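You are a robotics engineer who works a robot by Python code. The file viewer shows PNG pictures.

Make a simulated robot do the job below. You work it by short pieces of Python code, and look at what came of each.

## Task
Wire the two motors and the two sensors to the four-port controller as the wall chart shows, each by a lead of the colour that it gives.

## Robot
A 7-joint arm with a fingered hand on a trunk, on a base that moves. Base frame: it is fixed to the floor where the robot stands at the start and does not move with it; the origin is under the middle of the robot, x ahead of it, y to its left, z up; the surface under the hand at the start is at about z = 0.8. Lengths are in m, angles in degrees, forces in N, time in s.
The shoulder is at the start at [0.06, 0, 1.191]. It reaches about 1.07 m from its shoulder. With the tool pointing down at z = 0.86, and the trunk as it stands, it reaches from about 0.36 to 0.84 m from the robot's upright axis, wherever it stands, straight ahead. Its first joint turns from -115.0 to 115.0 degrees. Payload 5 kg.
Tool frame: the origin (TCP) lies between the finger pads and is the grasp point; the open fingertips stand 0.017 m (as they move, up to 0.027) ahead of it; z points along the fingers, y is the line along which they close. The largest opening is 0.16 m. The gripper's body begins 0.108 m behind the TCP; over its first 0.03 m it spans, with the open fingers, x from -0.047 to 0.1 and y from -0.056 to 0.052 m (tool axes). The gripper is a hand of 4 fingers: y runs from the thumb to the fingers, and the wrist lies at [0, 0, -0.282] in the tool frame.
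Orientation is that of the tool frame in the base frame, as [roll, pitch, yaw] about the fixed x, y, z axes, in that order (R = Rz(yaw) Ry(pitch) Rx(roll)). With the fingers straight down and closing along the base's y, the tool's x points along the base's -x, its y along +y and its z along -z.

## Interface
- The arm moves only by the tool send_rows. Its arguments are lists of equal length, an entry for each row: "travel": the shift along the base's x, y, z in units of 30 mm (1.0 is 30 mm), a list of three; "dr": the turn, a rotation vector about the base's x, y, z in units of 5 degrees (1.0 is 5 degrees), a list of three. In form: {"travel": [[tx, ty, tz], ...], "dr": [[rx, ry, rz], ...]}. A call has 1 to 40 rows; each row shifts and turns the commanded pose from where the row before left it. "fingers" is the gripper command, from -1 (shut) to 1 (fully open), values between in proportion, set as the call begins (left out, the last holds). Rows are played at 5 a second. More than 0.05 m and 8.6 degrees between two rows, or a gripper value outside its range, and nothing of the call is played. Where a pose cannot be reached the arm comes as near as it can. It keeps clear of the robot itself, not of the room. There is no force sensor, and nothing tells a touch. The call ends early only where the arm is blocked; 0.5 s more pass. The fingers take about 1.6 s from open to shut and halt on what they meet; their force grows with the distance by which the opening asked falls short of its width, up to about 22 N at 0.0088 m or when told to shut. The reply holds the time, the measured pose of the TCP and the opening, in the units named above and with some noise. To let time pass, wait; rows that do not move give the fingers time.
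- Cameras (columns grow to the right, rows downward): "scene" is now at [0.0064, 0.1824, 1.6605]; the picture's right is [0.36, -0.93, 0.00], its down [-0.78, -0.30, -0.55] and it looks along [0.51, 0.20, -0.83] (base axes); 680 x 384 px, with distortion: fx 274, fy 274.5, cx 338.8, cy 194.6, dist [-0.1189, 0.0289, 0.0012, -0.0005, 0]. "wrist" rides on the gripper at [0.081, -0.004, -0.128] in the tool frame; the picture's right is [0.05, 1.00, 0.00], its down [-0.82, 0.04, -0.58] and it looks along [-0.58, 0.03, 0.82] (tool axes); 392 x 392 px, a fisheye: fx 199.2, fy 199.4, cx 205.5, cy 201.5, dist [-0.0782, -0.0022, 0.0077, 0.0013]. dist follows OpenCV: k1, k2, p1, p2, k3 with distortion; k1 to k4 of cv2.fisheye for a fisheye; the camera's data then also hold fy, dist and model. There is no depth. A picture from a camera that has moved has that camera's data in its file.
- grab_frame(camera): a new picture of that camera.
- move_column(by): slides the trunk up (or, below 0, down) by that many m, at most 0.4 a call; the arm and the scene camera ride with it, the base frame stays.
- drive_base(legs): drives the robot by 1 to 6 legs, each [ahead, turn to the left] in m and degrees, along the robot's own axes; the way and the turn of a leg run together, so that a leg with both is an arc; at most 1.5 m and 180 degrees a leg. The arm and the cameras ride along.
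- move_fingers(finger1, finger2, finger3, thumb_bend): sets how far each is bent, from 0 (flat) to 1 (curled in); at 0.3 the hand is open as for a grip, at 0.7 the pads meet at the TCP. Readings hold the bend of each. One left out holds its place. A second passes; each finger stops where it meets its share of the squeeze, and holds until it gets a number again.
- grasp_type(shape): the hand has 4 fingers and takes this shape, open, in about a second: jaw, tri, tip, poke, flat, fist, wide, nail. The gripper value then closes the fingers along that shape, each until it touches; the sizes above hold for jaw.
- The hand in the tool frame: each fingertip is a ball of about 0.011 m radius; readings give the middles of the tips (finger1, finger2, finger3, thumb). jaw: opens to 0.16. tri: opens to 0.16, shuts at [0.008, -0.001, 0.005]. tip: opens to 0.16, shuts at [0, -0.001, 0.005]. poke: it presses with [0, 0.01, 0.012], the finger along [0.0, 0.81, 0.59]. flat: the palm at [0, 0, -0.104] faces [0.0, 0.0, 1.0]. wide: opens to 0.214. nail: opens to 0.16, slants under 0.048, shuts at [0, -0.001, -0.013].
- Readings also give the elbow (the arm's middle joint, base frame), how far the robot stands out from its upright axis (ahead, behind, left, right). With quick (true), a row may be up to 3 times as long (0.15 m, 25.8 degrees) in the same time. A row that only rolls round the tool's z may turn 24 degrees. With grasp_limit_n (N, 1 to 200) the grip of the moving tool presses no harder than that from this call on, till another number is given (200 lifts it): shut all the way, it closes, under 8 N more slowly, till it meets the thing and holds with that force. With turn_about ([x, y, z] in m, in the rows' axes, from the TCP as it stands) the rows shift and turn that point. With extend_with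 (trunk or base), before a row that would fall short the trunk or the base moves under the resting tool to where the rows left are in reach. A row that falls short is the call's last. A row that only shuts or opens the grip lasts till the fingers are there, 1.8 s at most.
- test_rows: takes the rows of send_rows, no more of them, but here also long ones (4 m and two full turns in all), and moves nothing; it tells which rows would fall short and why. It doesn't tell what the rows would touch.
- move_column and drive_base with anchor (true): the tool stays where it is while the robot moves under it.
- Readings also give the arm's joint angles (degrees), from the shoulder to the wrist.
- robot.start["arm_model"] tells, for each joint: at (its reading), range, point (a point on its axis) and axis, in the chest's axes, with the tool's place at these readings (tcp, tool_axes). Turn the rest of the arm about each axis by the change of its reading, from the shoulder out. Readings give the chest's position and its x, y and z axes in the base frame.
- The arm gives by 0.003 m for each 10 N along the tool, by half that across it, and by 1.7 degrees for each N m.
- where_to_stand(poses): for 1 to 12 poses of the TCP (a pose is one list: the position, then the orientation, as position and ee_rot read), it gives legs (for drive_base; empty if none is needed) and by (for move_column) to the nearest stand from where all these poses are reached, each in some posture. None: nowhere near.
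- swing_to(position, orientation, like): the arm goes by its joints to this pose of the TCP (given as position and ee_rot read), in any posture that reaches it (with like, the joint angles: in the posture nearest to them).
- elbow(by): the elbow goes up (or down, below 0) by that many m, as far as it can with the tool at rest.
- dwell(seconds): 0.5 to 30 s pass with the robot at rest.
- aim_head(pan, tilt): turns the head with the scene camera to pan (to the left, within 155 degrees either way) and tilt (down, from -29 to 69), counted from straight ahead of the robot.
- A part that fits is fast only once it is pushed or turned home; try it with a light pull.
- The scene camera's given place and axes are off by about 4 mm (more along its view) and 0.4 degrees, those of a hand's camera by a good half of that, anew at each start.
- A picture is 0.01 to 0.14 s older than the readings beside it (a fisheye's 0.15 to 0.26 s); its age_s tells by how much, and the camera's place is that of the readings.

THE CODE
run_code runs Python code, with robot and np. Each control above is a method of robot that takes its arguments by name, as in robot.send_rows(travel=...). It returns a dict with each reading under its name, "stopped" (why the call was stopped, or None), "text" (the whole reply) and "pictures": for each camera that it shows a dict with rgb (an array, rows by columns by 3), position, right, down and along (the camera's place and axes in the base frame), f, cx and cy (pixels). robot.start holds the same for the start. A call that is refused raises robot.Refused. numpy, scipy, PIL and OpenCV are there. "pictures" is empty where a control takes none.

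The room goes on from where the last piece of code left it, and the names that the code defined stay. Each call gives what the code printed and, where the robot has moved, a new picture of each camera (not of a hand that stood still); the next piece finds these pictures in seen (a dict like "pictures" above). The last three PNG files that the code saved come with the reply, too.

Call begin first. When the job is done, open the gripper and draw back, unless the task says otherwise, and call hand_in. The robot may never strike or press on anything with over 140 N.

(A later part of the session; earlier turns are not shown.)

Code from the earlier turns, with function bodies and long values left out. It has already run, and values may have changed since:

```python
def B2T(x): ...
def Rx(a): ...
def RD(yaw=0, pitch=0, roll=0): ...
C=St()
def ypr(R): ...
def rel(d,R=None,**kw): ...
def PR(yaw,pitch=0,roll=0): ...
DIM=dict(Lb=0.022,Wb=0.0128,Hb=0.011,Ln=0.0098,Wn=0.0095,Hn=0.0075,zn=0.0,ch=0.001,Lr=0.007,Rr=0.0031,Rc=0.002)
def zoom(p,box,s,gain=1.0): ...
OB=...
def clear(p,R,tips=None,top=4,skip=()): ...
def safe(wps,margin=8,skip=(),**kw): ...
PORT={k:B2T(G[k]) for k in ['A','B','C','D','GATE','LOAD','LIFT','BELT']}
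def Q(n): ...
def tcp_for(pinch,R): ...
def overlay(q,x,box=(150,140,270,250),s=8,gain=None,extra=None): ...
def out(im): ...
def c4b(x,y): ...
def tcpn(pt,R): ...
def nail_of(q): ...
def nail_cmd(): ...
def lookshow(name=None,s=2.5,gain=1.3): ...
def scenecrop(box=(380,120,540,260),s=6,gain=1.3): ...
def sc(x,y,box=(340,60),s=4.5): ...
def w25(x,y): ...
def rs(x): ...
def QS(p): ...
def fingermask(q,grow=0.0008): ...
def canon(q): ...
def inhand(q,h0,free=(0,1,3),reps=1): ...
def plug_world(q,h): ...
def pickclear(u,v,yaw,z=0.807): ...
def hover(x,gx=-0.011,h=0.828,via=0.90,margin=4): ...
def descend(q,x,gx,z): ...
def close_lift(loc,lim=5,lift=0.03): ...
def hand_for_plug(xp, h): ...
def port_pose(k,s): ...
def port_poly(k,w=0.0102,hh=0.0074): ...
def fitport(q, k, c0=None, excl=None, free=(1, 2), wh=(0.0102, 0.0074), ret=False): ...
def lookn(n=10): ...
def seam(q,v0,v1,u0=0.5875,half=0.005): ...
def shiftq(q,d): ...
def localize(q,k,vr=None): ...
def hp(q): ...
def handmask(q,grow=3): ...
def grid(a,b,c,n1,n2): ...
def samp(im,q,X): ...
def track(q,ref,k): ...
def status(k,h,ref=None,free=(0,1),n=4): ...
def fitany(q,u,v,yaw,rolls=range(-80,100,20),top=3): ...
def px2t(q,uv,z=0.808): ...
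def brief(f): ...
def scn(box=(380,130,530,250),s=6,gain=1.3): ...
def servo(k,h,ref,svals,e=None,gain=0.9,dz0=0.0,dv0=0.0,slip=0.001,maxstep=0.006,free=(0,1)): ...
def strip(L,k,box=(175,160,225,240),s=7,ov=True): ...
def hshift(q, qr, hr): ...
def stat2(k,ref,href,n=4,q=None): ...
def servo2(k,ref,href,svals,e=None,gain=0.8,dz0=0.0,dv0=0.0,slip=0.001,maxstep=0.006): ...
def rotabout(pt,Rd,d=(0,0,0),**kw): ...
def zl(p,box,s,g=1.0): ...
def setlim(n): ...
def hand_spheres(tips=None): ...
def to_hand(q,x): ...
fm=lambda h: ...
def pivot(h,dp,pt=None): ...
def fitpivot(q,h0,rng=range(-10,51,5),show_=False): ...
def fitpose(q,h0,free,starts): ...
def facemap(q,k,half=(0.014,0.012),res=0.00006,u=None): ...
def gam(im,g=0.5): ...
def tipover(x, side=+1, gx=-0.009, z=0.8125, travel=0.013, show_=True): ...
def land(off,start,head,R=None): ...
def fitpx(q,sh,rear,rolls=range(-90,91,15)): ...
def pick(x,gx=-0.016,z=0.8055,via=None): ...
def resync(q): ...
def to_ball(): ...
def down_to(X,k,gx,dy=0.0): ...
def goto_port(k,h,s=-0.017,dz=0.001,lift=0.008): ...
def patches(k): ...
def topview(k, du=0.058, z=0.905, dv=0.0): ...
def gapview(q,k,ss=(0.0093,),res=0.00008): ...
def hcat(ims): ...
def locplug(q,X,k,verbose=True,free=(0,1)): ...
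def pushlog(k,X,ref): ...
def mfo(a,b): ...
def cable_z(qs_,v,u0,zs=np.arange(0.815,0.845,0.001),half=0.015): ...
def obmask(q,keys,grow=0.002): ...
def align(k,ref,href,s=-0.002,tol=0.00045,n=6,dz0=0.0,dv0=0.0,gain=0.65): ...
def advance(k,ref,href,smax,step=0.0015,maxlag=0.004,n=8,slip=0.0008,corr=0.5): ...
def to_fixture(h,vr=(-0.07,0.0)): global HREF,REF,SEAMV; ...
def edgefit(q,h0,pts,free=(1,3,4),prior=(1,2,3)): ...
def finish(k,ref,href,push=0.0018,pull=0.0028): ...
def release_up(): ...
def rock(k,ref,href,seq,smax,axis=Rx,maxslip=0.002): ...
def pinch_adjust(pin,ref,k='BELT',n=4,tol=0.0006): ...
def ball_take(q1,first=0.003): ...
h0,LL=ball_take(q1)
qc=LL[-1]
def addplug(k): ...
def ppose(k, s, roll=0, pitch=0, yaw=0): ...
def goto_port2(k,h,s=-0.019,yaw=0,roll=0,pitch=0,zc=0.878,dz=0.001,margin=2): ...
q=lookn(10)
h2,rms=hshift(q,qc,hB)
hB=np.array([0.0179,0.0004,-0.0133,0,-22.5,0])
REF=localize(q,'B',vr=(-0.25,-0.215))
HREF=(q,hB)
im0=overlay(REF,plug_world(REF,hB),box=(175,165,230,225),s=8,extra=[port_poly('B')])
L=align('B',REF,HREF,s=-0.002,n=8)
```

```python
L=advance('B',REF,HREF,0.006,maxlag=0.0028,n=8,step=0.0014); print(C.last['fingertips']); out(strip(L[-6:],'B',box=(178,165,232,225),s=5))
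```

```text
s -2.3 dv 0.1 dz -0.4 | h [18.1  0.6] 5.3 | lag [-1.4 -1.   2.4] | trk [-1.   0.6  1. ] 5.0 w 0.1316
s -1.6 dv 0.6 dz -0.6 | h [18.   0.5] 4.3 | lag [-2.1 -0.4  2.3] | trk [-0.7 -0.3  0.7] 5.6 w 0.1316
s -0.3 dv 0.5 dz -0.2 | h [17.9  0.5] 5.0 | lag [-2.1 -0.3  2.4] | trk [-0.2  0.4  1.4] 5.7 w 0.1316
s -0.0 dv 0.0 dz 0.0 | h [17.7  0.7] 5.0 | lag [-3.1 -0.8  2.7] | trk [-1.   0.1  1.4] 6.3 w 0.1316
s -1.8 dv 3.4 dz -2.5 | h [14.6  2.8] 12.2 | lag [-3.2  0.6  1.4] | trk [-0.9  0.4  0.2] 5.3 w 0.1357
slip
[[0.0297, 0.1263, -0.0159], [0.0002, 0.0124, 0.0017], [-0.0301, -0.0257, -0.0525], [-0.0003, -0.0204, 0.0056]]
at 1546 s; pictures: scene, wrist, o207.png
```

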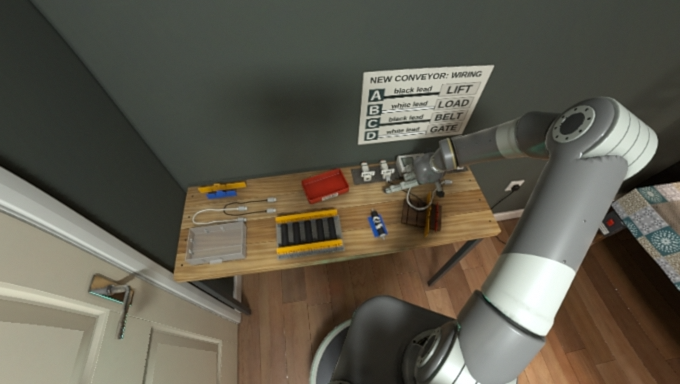

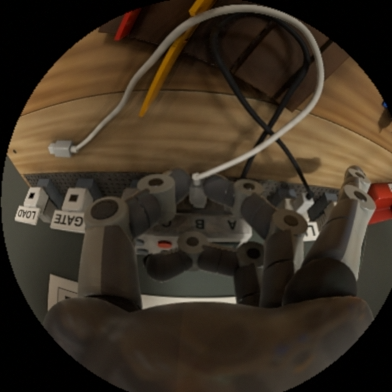

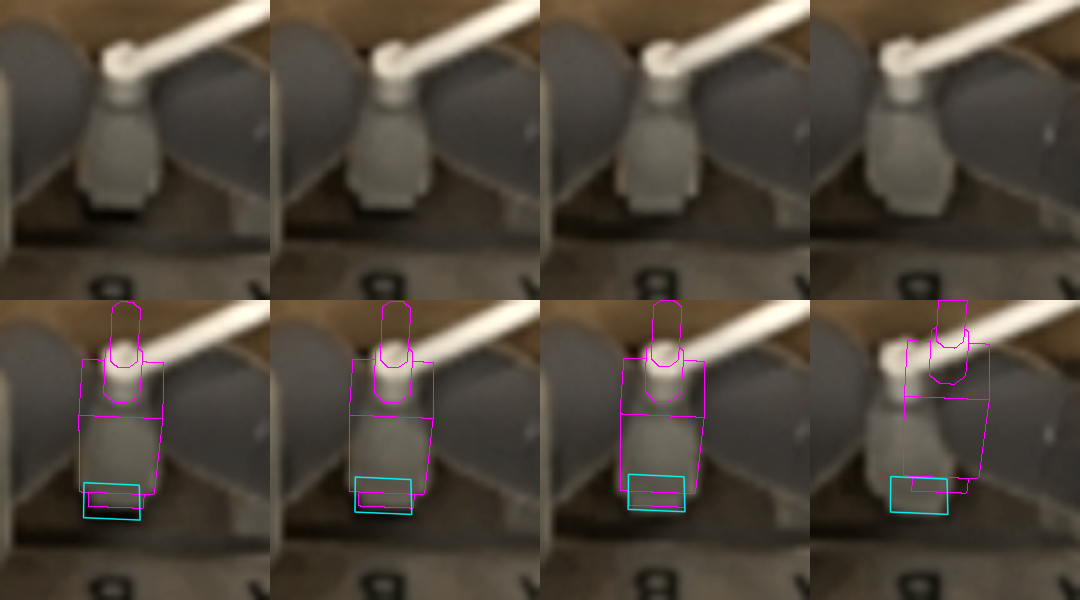

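```python
qa=lookn(14); qa,d,tr,ns=track(qa,REF,'B')
rel([-0.005,0,0],step=0.0015,verbose=False); qb=lookn(14); qb,d,tr,ns=track(qb,REF,'B'); print(C.last['fingertips'],C.last['bend'])
def boxpoly(k):
    c,h,y=OB[k]; return [np.array([c+h*[a,b,1] for a,b in((1,1),(1,-1),(-1,-1),(-1,1))]),np.array([c+h*[-1,b,a] for a,b in((1,1),(1,-1),(-1,-1),(-1,1))])]
out(np.vstack([overlay(k,None,box=(165,160,255,230),s=10,gain=2.2,extra=[port_poly('B')]+boxpoly('plugA')) for k in(qa,qb)]))
print(clear(*qa['hand'],tips=qa['read']['fingertips'],top=3),clear(*L[-2][0]['hand'],tips=L[-2][0]['read']['fingertips'],top=3))
```

```text
[[0.0297, 0.1263, -0.0159], [-0.0004, 0.0146, 0.0031], [-0.0301, -0.0257, -0.0525], [-0.0007, -0.0156, 0.0032]] [0.0, 0.69, 1.0, 0.67]
[(1.2, 'f2', 'plugA'), (3.3, 'f2tip', 'plugA'), (9.8, 'f3', 'ctrl')] [(1.8, 'f2', 'plugA'), (2.1, 'f2tip', 'plugA'), (11.8, 'f3', 'ctrl')]
at 1549 s; pictures: scene, wrist, o208.png
```

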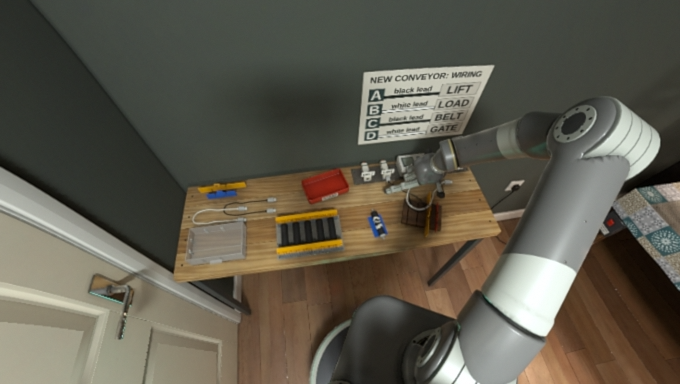

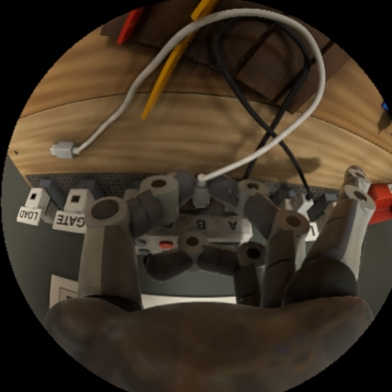

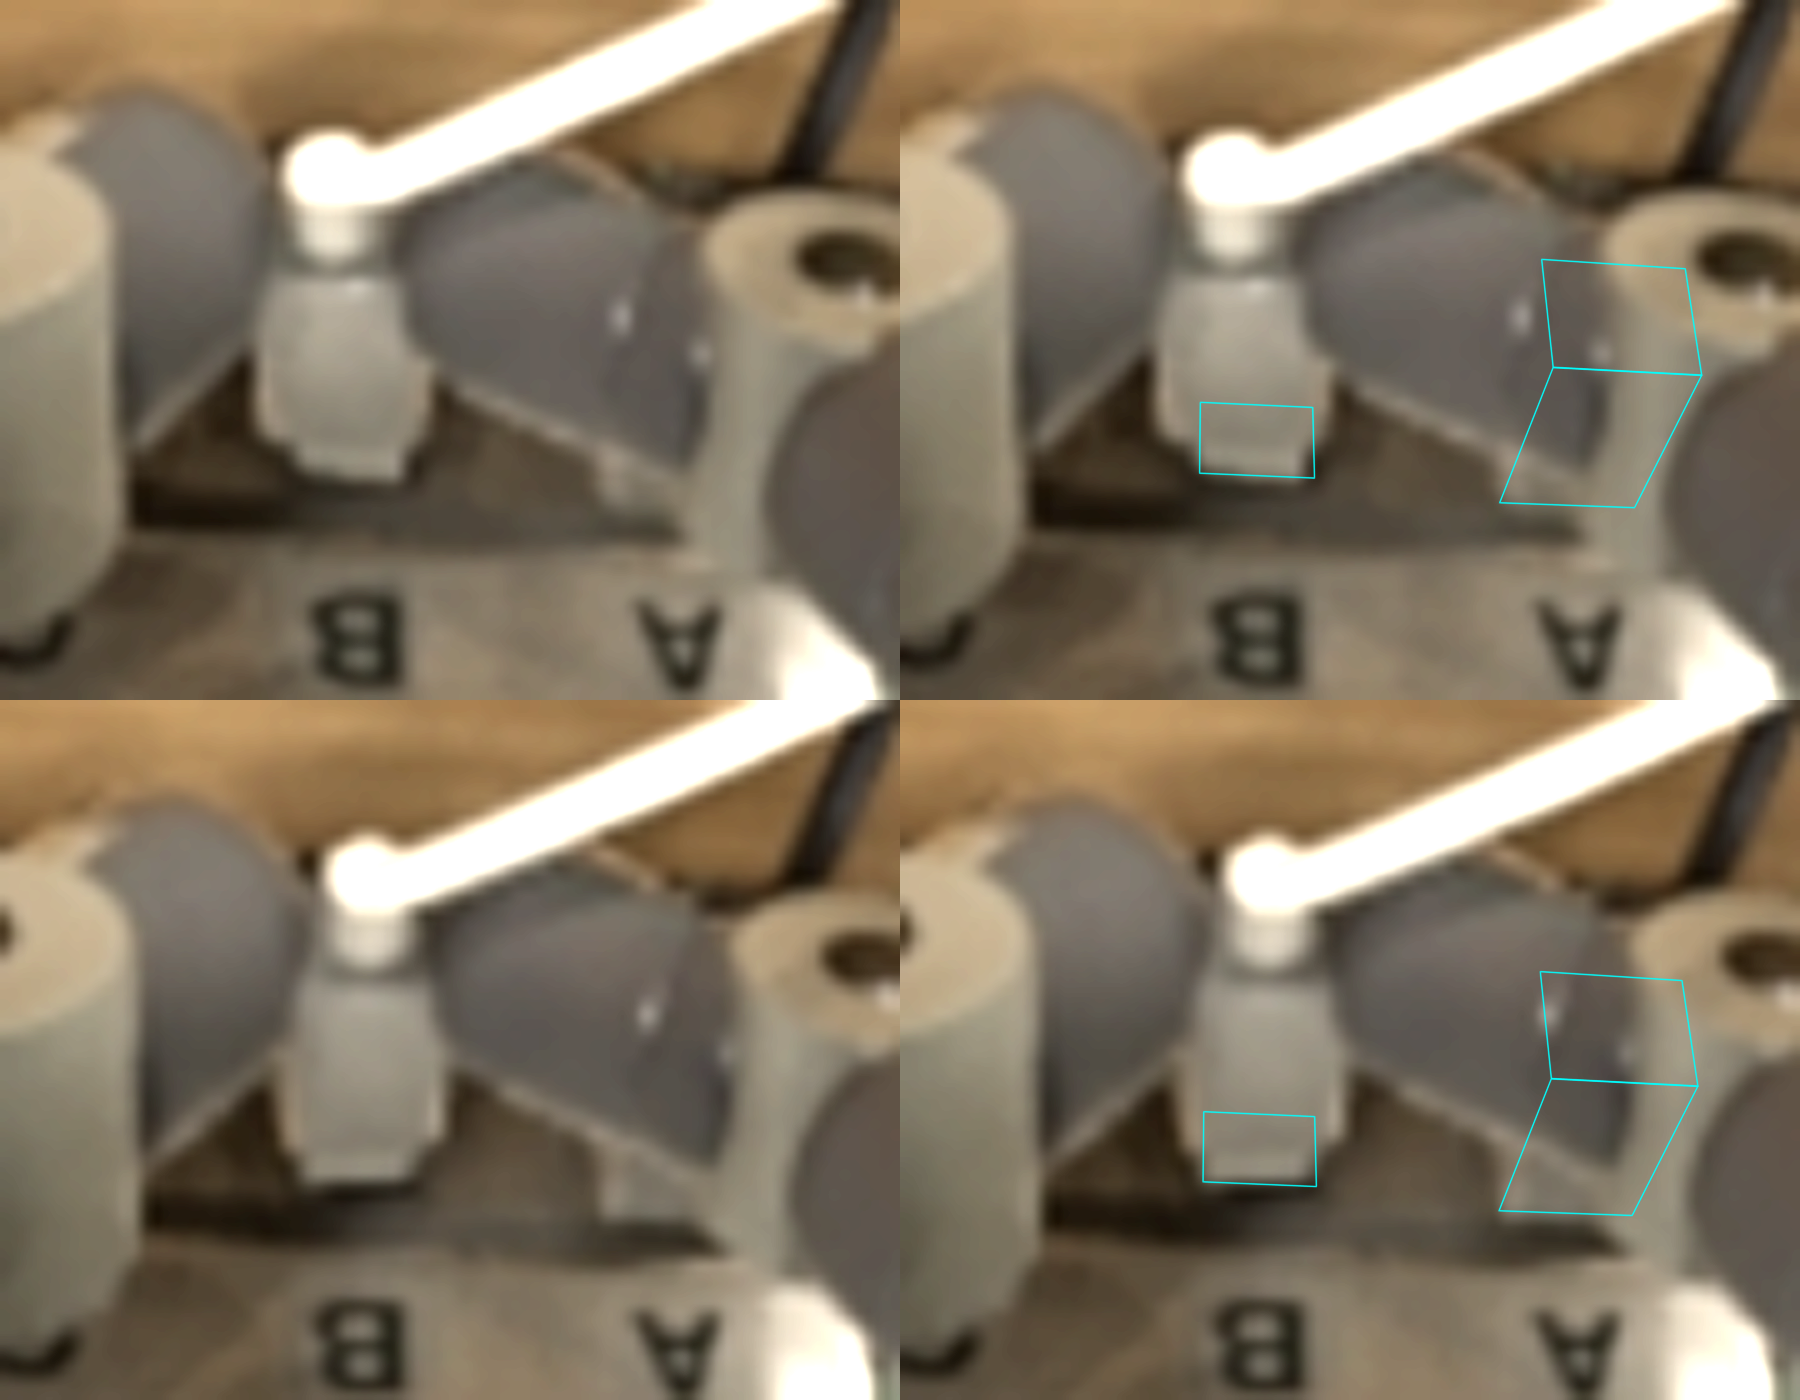

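```python
hB=np.array([0.0183,0.0003,-0.0126,0,-20.5,0]); HREF=(qb,hB)
im0=overlay(qb,plug_world(qb,hB),box=(178,165,232,225),s=8,gain=2.2,extra=[port_poly('B')])
L=align('B',REF,HREF,s=-0.002,n=6,dz0=-0.0001)
out(hcat([im0,overlay(L[-1][0],plug_world(L[-1][0],L[-1][1]),box=(178,165,232,225),s=8,gain=2.2,extra=[port_poly('B')])]))
```

```text
s -0.8 dv -0.1 dz 0.5 | h [18.4  0.4] 1.2 | lag [-0.6 -0.7  1.9] | trk [-0.6 -0.6  0.6] 6.0 w 0.1321
s -0.9 dv -0.9 dz 0.1 | h [18.2  0.6] 1.8 | lag [-0.6 -1.7  2. ] | trk [-1.3  0.1  0.9] 5.8 w 0.1319
s -0.8 dv -0.2 dz 0.2 | h [18.2  0.5] 1.9 | lag [-0.4 -1.5  2.1] | trk [-1.3  0.1  1. ] 5.9 w 0.1316
s -1.9 dv -0.0 dz 0.4 | h [18.3  0.5] 2.2 | lag [-0.4 -1.3  2.4] | trk [-0.1  0.4  0.7] 5.3 w 0.1316
s -1.7 dv -0.1 dz -0.8 | h [18.3  0.5] 2.2 | lag [-0.2 -1.4  1.5] | trk [-1.   0.8  0.5] 5.7 w 0.1315
s -1.7 dv -0.2 dz 0.2 | h [18.3  0.5] 2.2 | lag [-0.2 -1.5  2.1] | trk [-0.6  0.5  0.9] 5.2 w 0.1315
at 1554 s; pictures: scene, wrist, o209.png
```

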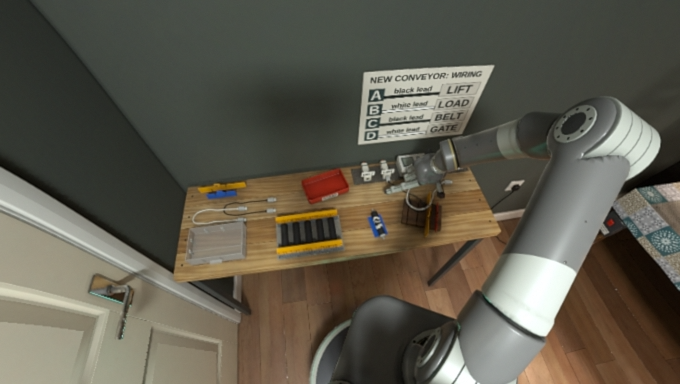

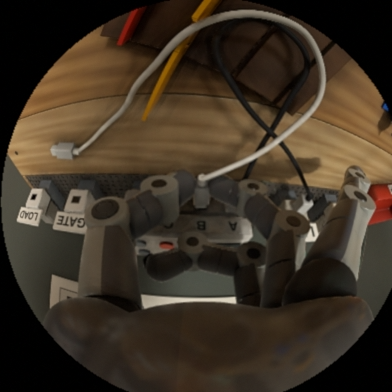

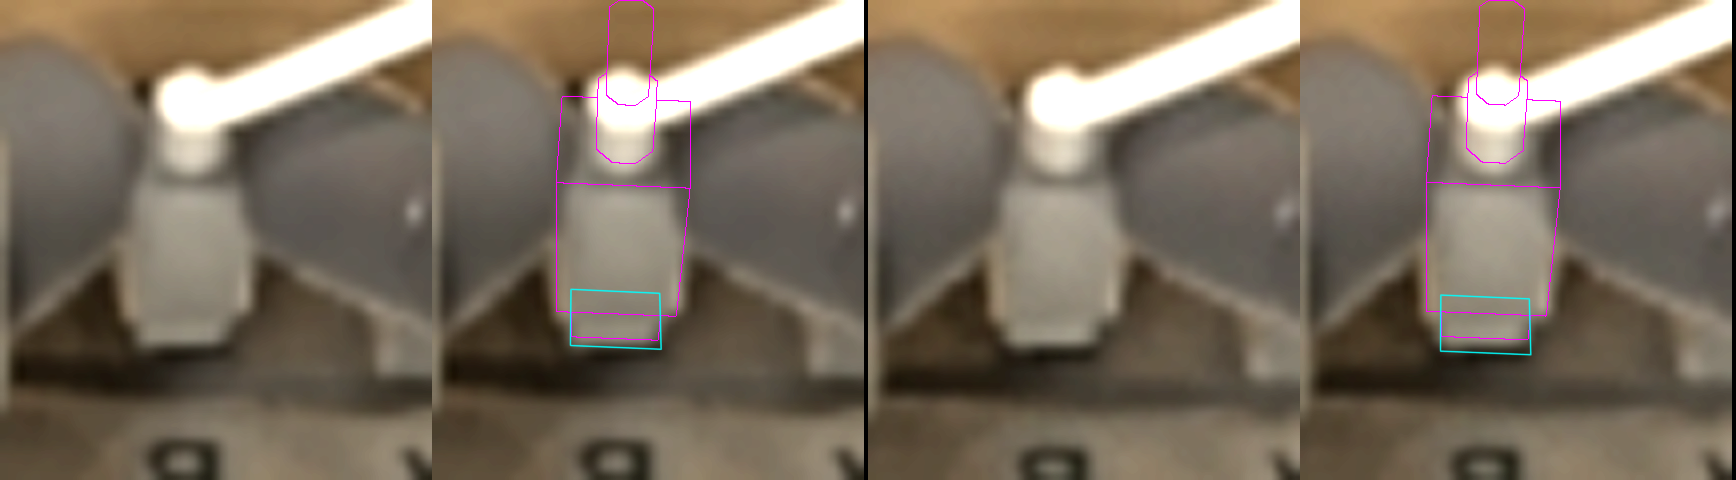

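```python
hB=np.array([0.0186,0.0004,-0.0119,0,-18.5,0]); HREF=(L[-1][0],hB)
L=align('B',REF,HREF,s=-0.002,n=5,dz0=0.0)
def advance2(k,ref,href,smax,step=0.001,maxlag=0.002,n=8,corr=0.5):
    L=[]; q,h0,e=stat2(k,ref,href); lag0=(q['hand'][0]-B2T(C.p))[0]; t0=np.array(C.last['fingertips'])
    for i in range(n):
        d=np.r_[step,-e[1:]*corr*(np.abs(e[1:])>0.0005)]
        rel(d,step=0.002,verbose=False); q,h2,e=stat2(k,ref,href); L.append((q,h2,e)); t=np.array(C.last['fingertips'])
        if abs(t[3,1]-t0[3,1])>0.0022: print('buckle',t[1::2]); break
        if h0[0]-h2[0]>0.0012: print('slip'); break
        if e[0]>=smax: print('reached'); break
        if lag0-(q['hand'][0]-B2T(C.p))[0]>maxlag: print('lag'); break
    return L
L+=advance2('B',REF,HREF,0.005,maxlag=0.0022,n=8); out(strip(L[-7:],'B',box=(178,165,232,225),s=5))
```

```text
s -1.7 dv -0.4 dz 1.3 | h [18.6  0.4] 0.8 | lag [-0.2 -1.5  2.2] | trk [-0.6  0.5  0.9] 5.3 w 0.1315
s -2.2 dv 0.4 dz 0.1 | h [18.4  0.2] 4.6 | lag [-0.6 -0.8  1.8] | trk [-0.5  0.2  1.4] 6.0 w 0.1318
s -1.8 dv 0.3 dz -1.0 | h [18.6  0.3] 1.2 | lag [-0.3 -0.9  0.7] | trk [-0.1  0.1  0.2] 5.8 w 0.1318
s -1.0 dv 0.1 dz 0.8 | h [18.5  0.4] 1.5 | lag [-0.4 -1.2  2. ] | trk [-1.1  0.2  0.7] 5.7 w 0.1318
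s -1.0 dv 0.1 dz 0.9 | h [18.5  0.4] 1.9 | lag [-1.4 -1.2  2.5] | trk [-1.1  0.2  0.7] 5.6 w 0.1318
s -0.4 dv 0.0 dz 0.2 | h [18.5  0.4] 1.5 | lag [-1.8 -1.4  2.3] | trk [-0.9  0.   1.5] 5.5 w 0.1318
s 0.2 dv 0.3 dz -0.1 | h [18.4  0.6] 1.7 | lag [-2.1 -1.3  2. ] | trk [-0.7 -0.3  1. ] 5.7 w 0.1317
s 0.5 dv 0.1 dz -0.3 | h [18.4  0.6] 2.1 | lag [-2.8 -1.6  1.8] | trk [-0.6 -0.4  1.3] 5.5 w 0.1316
lag
at 1561 s; pictures: scene, wrist, o210.png
```

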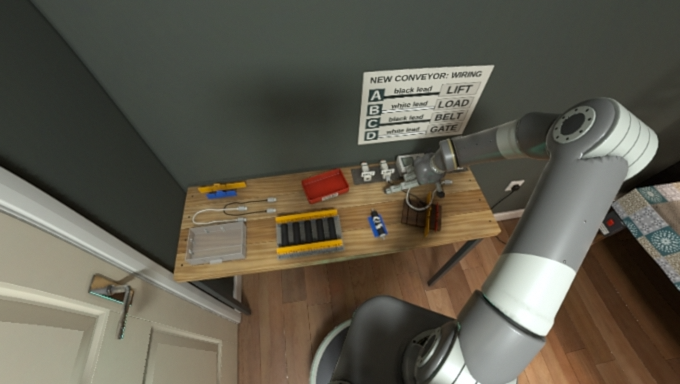

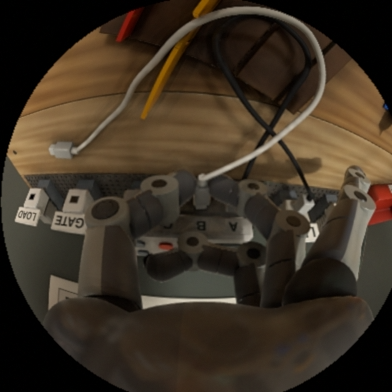

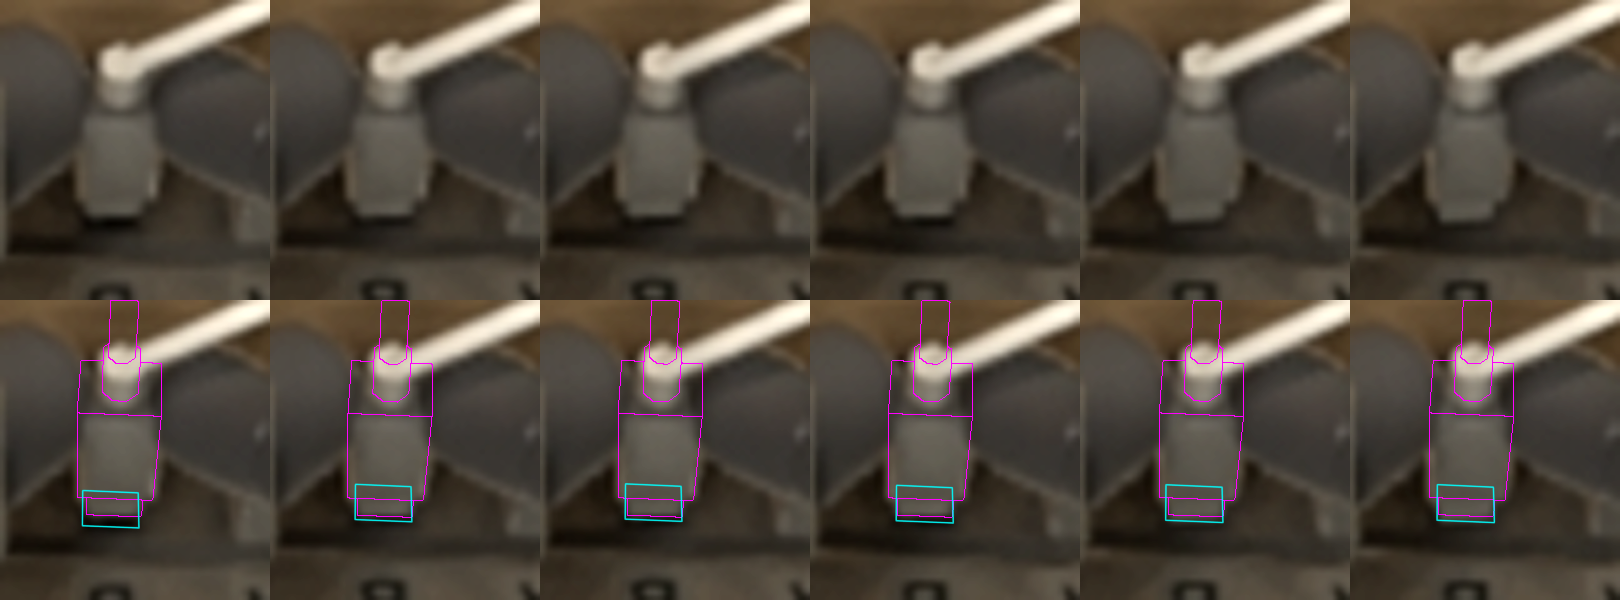

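```python
rel([-0.007,0,0.0005],step=0.002,verbose=False); qb=lookn(12); qb,d,tr,ns=track(qb,REF,'B'); print(C.last['fingertips'])
out(overlay(qb,plug_world(qb,hB),box=(178,165,232,225),s=10,gain=2.2,extra=[port_poly('B')]))
tips=np.array(C.last['fingertips'])
for pit in (22,35,45,55):
  for gx in (-0.020,-0.023,-0.0255):
    o=[]
    for roll in (0,15,40):
      R=RD(0,pit,roll); pin=port_pose('B',0.0045)[:3]+[gx,0,0]
      o.append(clear(tcp_for(pin,R),R,tips,top=1)[0])
    print(pit,gx,o)
```

```text
[[0.0297, 0.1263, -0.0159], [-0.0004, 0.0146, 0.0031], [-0.0301, -0.0257, -0.0525], [-0.0007, -0.0156, 0.0032]]
22 -0.02 [(-4.1, 'f2', 'plugA'), (-1.4, 'f2tip', 'plugA'), (1.0, 'f3', 'ctrl')]
22 -0.023 [(-1.3, 'f2', 'plugA'), (0.2, 'f2tip', 'plugA'), (2.6, 'f2tip', 'plugA')]
22 -0.0255 [(1.2, 'f2', 'plugA'), (1.9, 'f2tip', 'plugA'), (4.0, 'f2tip', 'plugA')]
35 -0.02 [(-2.7, 'f2', 'plugA'), (-1.3, 'f2tip', 'plugA'), (3.2, 'f2tip', 'plugA')]
35 -0.023 [(-0.3, 'f2tip', 'plugA'), (0.5, 'f2tip', 'plugA'), (3.2, 'f2tip', 'plugA')]
35 -0.0255 [(1.6, 'f2tip', 'plugA'), (2.3, 'f2tip', 'plugA'), (3.5, 'f2tip', 'plugA')]
45 -0.02 [(-2.0, 'f2tip', 'plugA'), (-1.1, 'f2tip', 'plugA'), (-13.5, 'cam', 'rtab')]
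45 -0.023 [(-0.1, 'f2tip', 'plugA'), (0.4, 'cam', 'rtab'), (-13.6, 'cam', 'rtab')]
45 -0.0255 [(0.2, 'cam', 'ytab'), (-0.1, 'cam', 'rtab'), (-13.7, 'cam', 'rtab')]
55 -0.02 [(-17.3, 'cam', 'ytab'), (-19.6, 'cam', 'ytab'), (-23.0, 'cam', 'ytab')]
55 -0.023 [(-17.8, 'cam', 'ytab'), (-20.2, 'cam', 'ytab'), (-22.8, 'cam', 'ytab')]
55 -0.0255 [(-16.9, 'cam', 'ytab'), (-18.5, 'cam', 'ytab'), (-20.5, 'cam', 'ytab')]
at 1563 s; pictures: scene, wrist, o211.png
```

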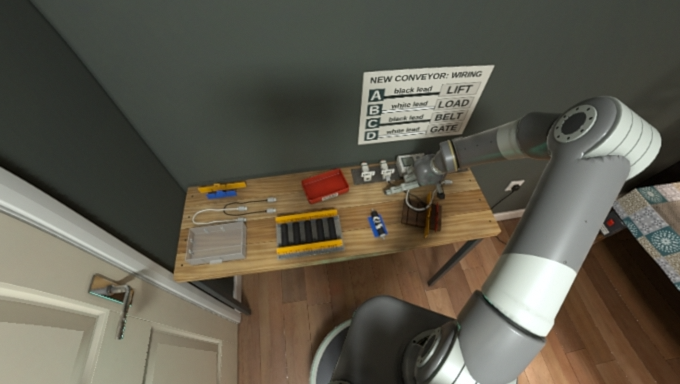

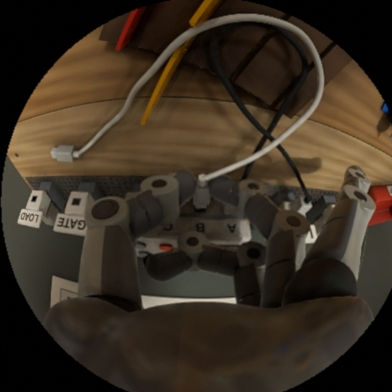

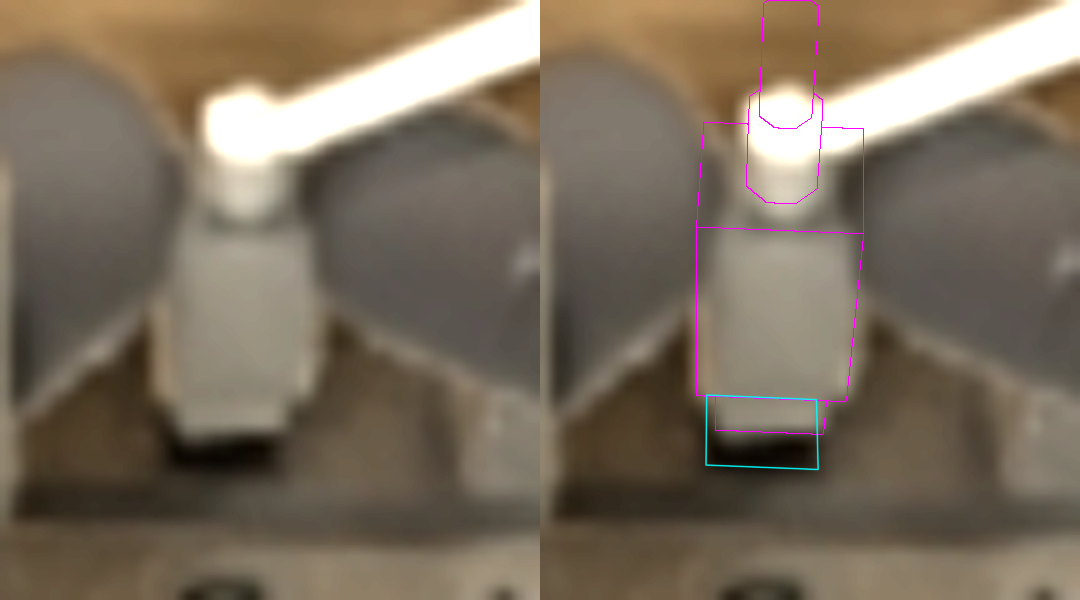

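```python
hB=np.array([0.0186,0.0004,-0.0119,0,-18.8,-9.5])
for s in (0,3.3,4.5,6): print(s,clear(*hand_for_plug(ppose('B',s/1e3,0,1.5,3),hB),top=2))
resync(qb)
tp,Rp=hand_for_plug(ppose('B',-0.011,0,1.5,3),hB)
safe([(tp,Rp,0.002)],margin=1,dstep=2)
q=lookn(14); REF=localize(q,'B',vr=(-0.25,-0.215)); qq,d,tr,ns=track(q,qb,'B'); print(d*1e3); HREF=(q,hB)
out(overlay(REF,plug_world(REF,hB),box=(178,165,232,228),s=12,gain=2.2,extra=[port_poly('B')])); print(ypr(q['hand'][1]),C.last['fingertips'])
```

```text
0 [(2.2, 'f2', 'plugA'), (2.6, 'f2tip', 'plugA')]
3.3 [(-0.4, 'f2', 'plugA'), (0.6, 'f2tip', 'plugA')]
4.5 [(-1.2, 'f2', 'plugA'), (0.1, 'f2tip', 'plugA')]
6 [(-2.2, 'f2', 'plugA'), (-0.4, 'f2tip', 'plugA')]
clear [(8.6, 'f2tip', 'plugA'), (8.8, 'f2', 'plugA')]
t 1563.8 uvz [ 0.6374 -0.2248  0.8375] ypr [ 3.  20.4  9.5] cmd [ 0.6367 -0.2259  0.8401] w 0.1316 J [26.0, 56.7, 38.5, 101.5, -41.2, 23.6, -100.5] stop None
localize d [-0.07  0.24  1.07] seam sd 0.05
[-0.4893  0.0254  1.5759]
[ 3.001  20.445   9.4879] [[0.0297, 0.1263, -0.0159], [-0.0004, 0.0146, 0.0031], [-0.0299, -0.0249, -0.0532], [-0.0007, -0.0156, 0.0032]]
at 1564 s; pictures: scene, wrist, o212.png
```

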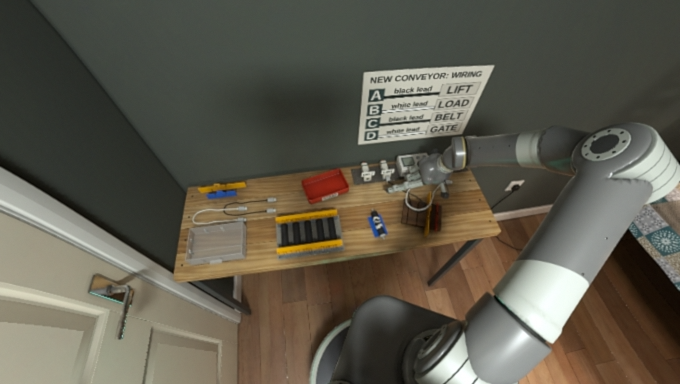

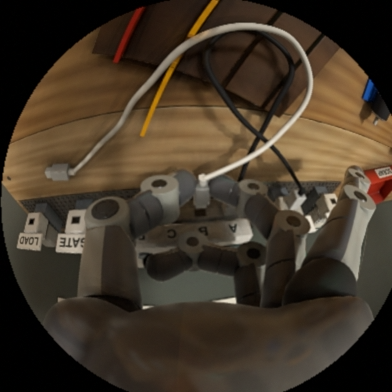

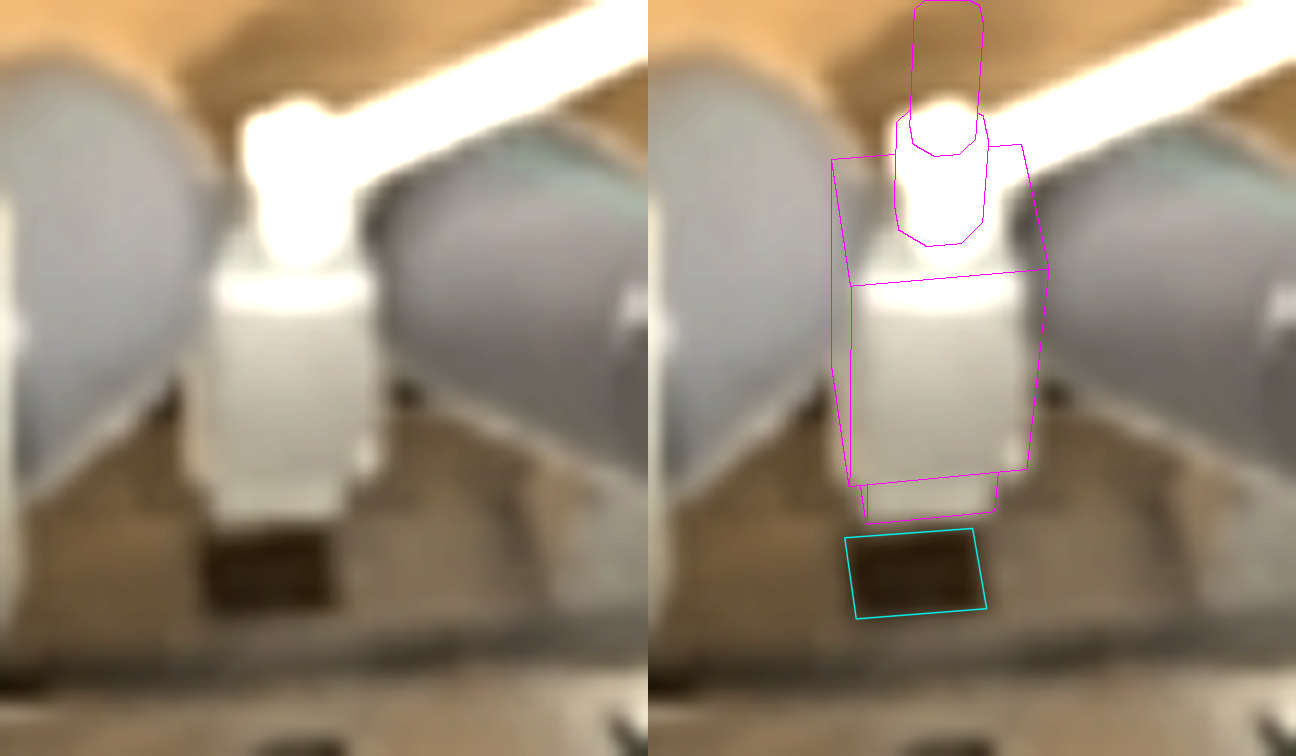

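```python
hB=np.array([0.0186,0.0002,-0.0118,0,-18.8,-6.5]); HREF=(q,hB)
rotabout(PORT['B']+[-0.011,0,0.001],Rx(-2.5),dstep=1.5)
L=align('B',REF,HREF,s=-0.0025,n=7,dz0=-0.0003)
L+=advance2('B',REF,HREF,0.005,maxlag=0.0026,n=9); out(strip(L[-7:],'B',box=(178,165,232,225),s=5))
```

```text
s -9.8 dv 0.1 dz -0.9 | h [18.7  0.2] 1.5 | lag [ 1.2  0.8 -0.7] | trk [-0.1 -0.4  1.4] 3.8 w 0.1316
s -4.8 dv 0.4 dz -0.3 | h [18.5  0.2] 2.0 | lag [ 0.4  1.2 -0.4] | trk [-0.3 -0.   0.5] 4.7 w 0.1316
s -2.2 dv -0.2 dz 0.2 | h [18.4  0.2] 3.2 | lag [0.7 0.8 0.2] | trk [-0.1  0.2  0.7] 4.5 w 0.1316
s -2.2 dv 0.6 dz 0.2 | h [18.4  0.1] 4.9 | lag [0.8 1.6 0.5] | trk [0.  0.3 0.9] 4.8 w 0.1316
s -2.1 dv 0.3 dz 0.1 | h [18.4  0.2] 3.8 | lag [0.8 1.7 0.7] | trk [ 0.  -0.1  0.9] 4.8 w 0.1316
s -2.1 dv 0.3 dz 0.1 | h [18.4  0.2] 3.7 | lag [0.8 1.7 0.7] | trk [-0.  -0.1  0.9] 4.8 w 0.1316
s -1.1 dv 0.1 dz 0.1 | h [18.4  0.2] 3.9 | lag [0.8 1.5 0.7] | trk [-1.   0.5  1.1] 5.6 w 0.1316
s -0.0 dv -0.1 dz -0.2 | h [18.4  0.2] 4.0 | lag [0.9 1.3 0.4] | trk [ 0.2 -0.1  0.4] 5.2 w 0.1316
s 0.5 dv -0.5 dz 0.7 | h [18.5  0.1] 4.0 | lag [0.3 0.9 1.3] | trk [0.2 0.1 0.9] 5.3 w 0.1316
s 0.8 dv -0.6 dz 0.7 | h [18.5  0.1] 4.0 | lag [-0.3  0.7  1.6] | trk [0.3 0.1 0.7] 5.1 w 0.1315
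s 1.0 dv -0.8 dz 0.1 | h [18.5 -0.1] 4.1 | lag [-1.2  0.3  1.4] | trk [ 0.2 -0.8  0.9] 5.5 w 0.1316
s 1.0 dv -0.8 dz 0.0 | h [18.5 -0.1] 4.1 | lag [-2.1 -0.1  1.4] | trk [ 0.2 -0.8  0.9] 5.5 w 0.1316
lag
at 1576 s; pictures: scene, wrist, o213.png
```

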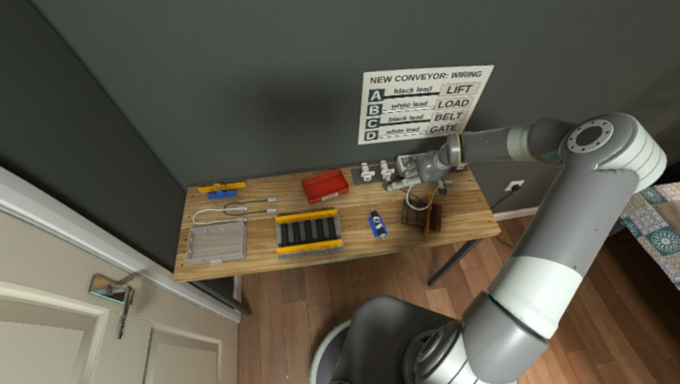

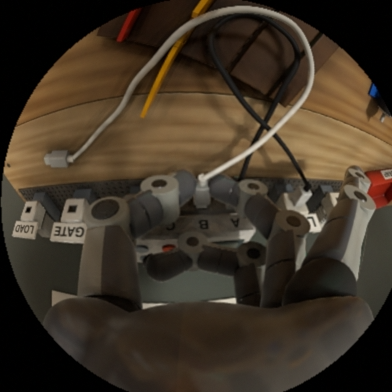

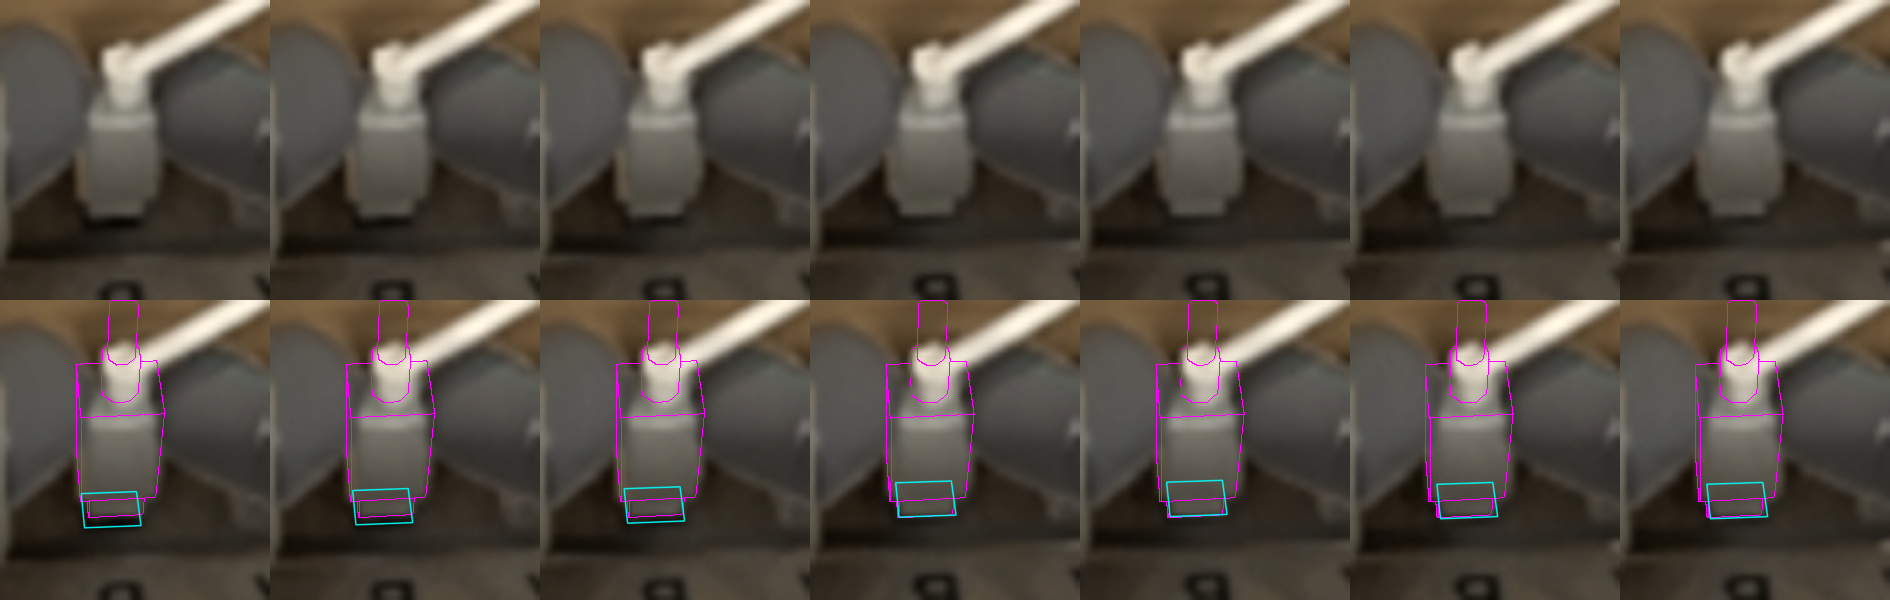

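```python
rel([-0.008,0,0],step=0.002,verbose=False); q=lookn(6); qq,d,tr,ns=track(q,REF,'B'); resync(qq)
h2,rms=hshift(q,*HREF); print(fm(h2),rms); hB=h2.copy()
tp,Rp=hand_for_plug(ppose('C',-0.014,0,1.0,0),hB); tp[2]+=0.0005
safe([(B2T(C.p)+[-0.006,-0.002,0],None,0.003),(tp,Rp,0.004)],margin=1,dstep=2)
q=lookn(14); SEAMV=[(-0.25,-0.215)]; REF=localize(q,'C',vr=(-0.25,-0.215)); HREF=(q,hB)
out(overlay(REF,plug_world(REF,hB),box=(178,165,232,228),s=12,gain=1.7,extra=[port_poly('C')])); print(ypr(q['hand'][1]),C.last['fingertips'])
```

```text
[ 18.5   0.2 -11.8   0.  -18.8  -6.5] 1.8071530229249253
clear [(7.4, 'f2tip', 'plugA'), (7.5, 'f2', 'plugA')]
t 1580.6 uvz [ 0.6339 -0.2515  0.8381] ypr [ 0.1 19.8  6.5] cmd [ 0.6336 -0.2513  0.841 ] w 0.1315 J [23.2, 54.2, 33.5, 101.7, -38.9, 21.4, -98.6] stop None
localize d [-0.57  1.03  1.02] seam sd 0.06
[ 0.1881 19.8646  6.5355] [[0.0297, 0.1263, -0.0159], [-0.0001, 0.0152, 0.0043], [-0.0299, -0.0249, -0.0532], [-0.0007, -0.0156, 0.0032]]
at 1581 s; pictures: scene, wrist, o214.png
```

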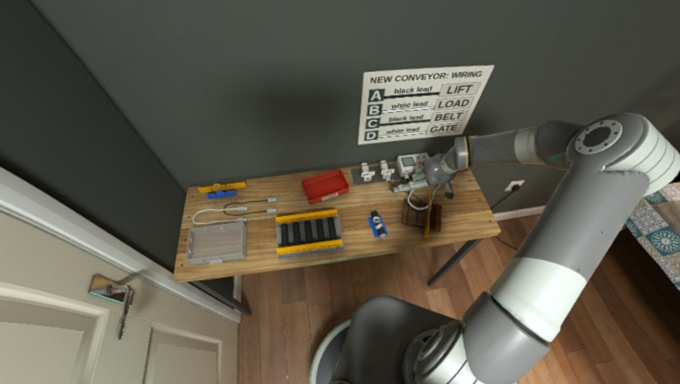

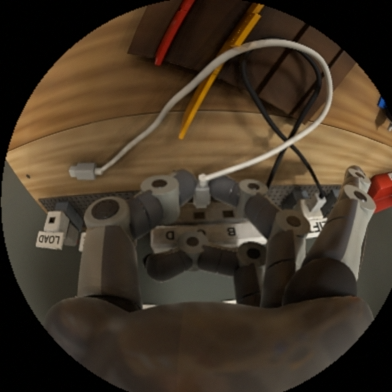

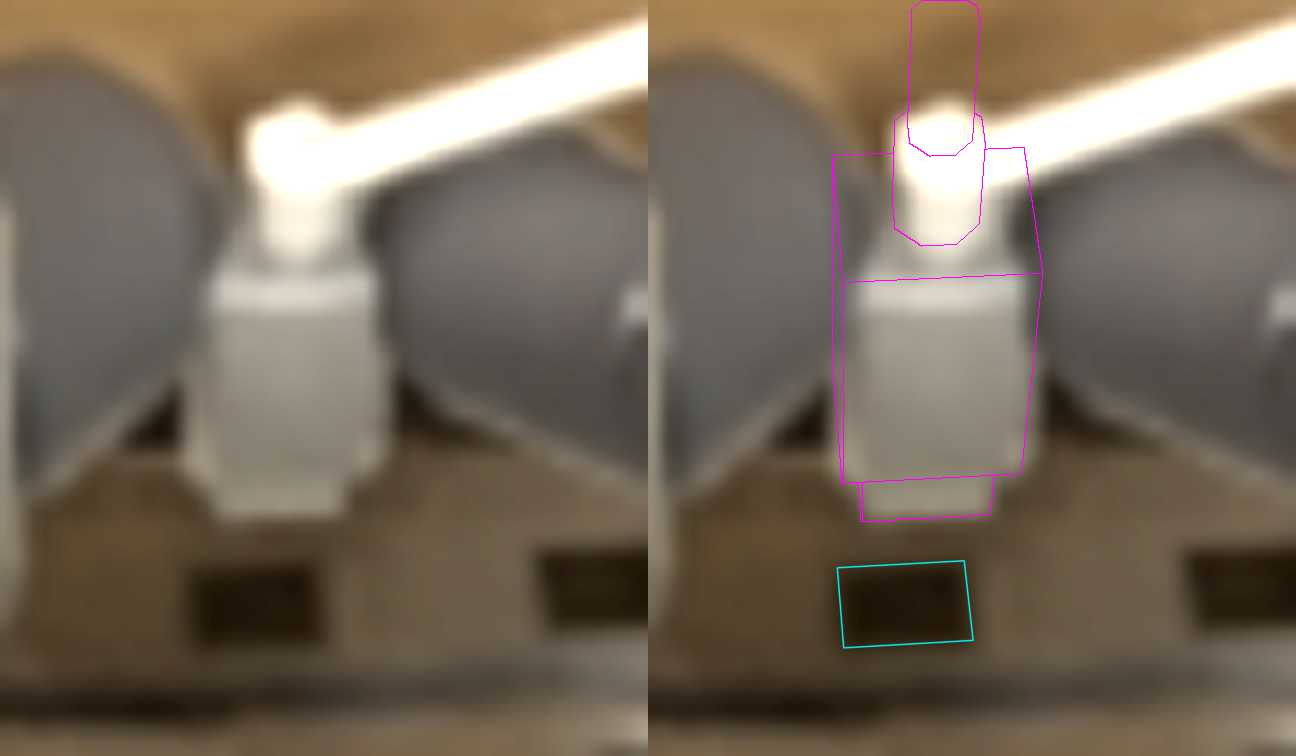

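```python
L=align('C',REF,HREF,s=-0.0025,n=7,dz0=-0.0002)
L+=advance2('C',REF,HREF,0.0043,maxlag=0.003,n=10); out(strip(L[-7:],'C',box=(178,165,232,225),s=5))
```

```text
s -13.8 dv 1.0 dz -1.5 | h [18.5  0.2] 0.7 | lag [ 0.2  0.7 -1.8] | trk [-0.5  1.   1.1] 1.6 w 0.1315
s -8.6 dv -0.6 dz 0.2 | h [18.4  0.2] 2.0 | lag [-0.5  0.1 -0.9] | trk [-0.   0.1  1. ] 5.3 w 0.1315
s -3.0 dv -0.4 dz -0.4 | h [18.4  0.1] 2.8 | lag [-0.8  0.  -1.3] | trk [-0.8  0.   0.8] 7.3 w 0.1315
s -3.2 dv -0.4 dz -0.3 | h [18.4  0.2] 2.2 | lag [-1.1 -0.  -1.2] | trk [-1.1  0.   0.9] 7.3 w 0.1315
s -1.7 dv -0.7 dz -2.0 | h [18.4  0.2] 2.8 | lag [-0.5 -0.4 -2.9] | trk [0.8 0.2 1.2] 6.5 w 0.1315
s -0.8 dv -1.0 dz 0.6 | h [18.3  0.2] 3.1 | lag [-0.6 -1.  -1.3] | trk [-0.2 -0.5  2. ] 6.5 w 0.1315
s -0.5 dv 0.1 dz -1.1 | h [18.3  0.1] 3.6 | lag [-1.3 -0.4 -2.6] | trk [-0.5  0.3  1.7] 6.8 w 0.1315
s 0.6 dv 0.2 dz 0.1 | h [18.1  0.3] 4.4 | lag [-1.  -0.5 -2. ] | trk [-0.6  0.1  0.9] 6.8 w 0.1305
s 1.1 dv -0.2 dz 0.0 | h [18.   0.3] 5.0 | lag [-1.4 -0.8 -2. ] | trk [-0.5  1.   1.1] 7.4 w 0.1304
s 2.2 dv -0.7 dz 1.1 | h [18.1  0.3] 4.8 | lag [-1.4 -1.4 -0.8] | trk [0.1 0.1 2. ] 7.5 w 0.1304
s 2.4 dv 0.2 dz 0.5 | h [18.   0.4] 4.9 | lag [-2.1 -0.9 -0.8] | trk [-0.1  0.6  1.9] 7.4 w 0.1304
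s 3.0 dv 1.0 dz -0.2 | h [17.8  0.5] 4.7 | lag [-2.3 -0.2 -1.2] | trk [-0.6  0.8  2.3] 7.5 w 0.1304
s 3.8 dv 0.5 dz -0.5 | h [17.7  0.5] 6.1 | lag [-2.4 -0.2 -1.5] | trk [-0.1  0.2  1.9] 7.1 w 0.1304
s 4.0 dv 0.6 dz -0.9 | h [17.5  0.5] 6.3 | lag [-3.  -0.1 -1.9] | trk [0.1 0.4 1.1] 7.6 w 0.1304
at 1595 s; pictures: scene, wrist, o215.png
```

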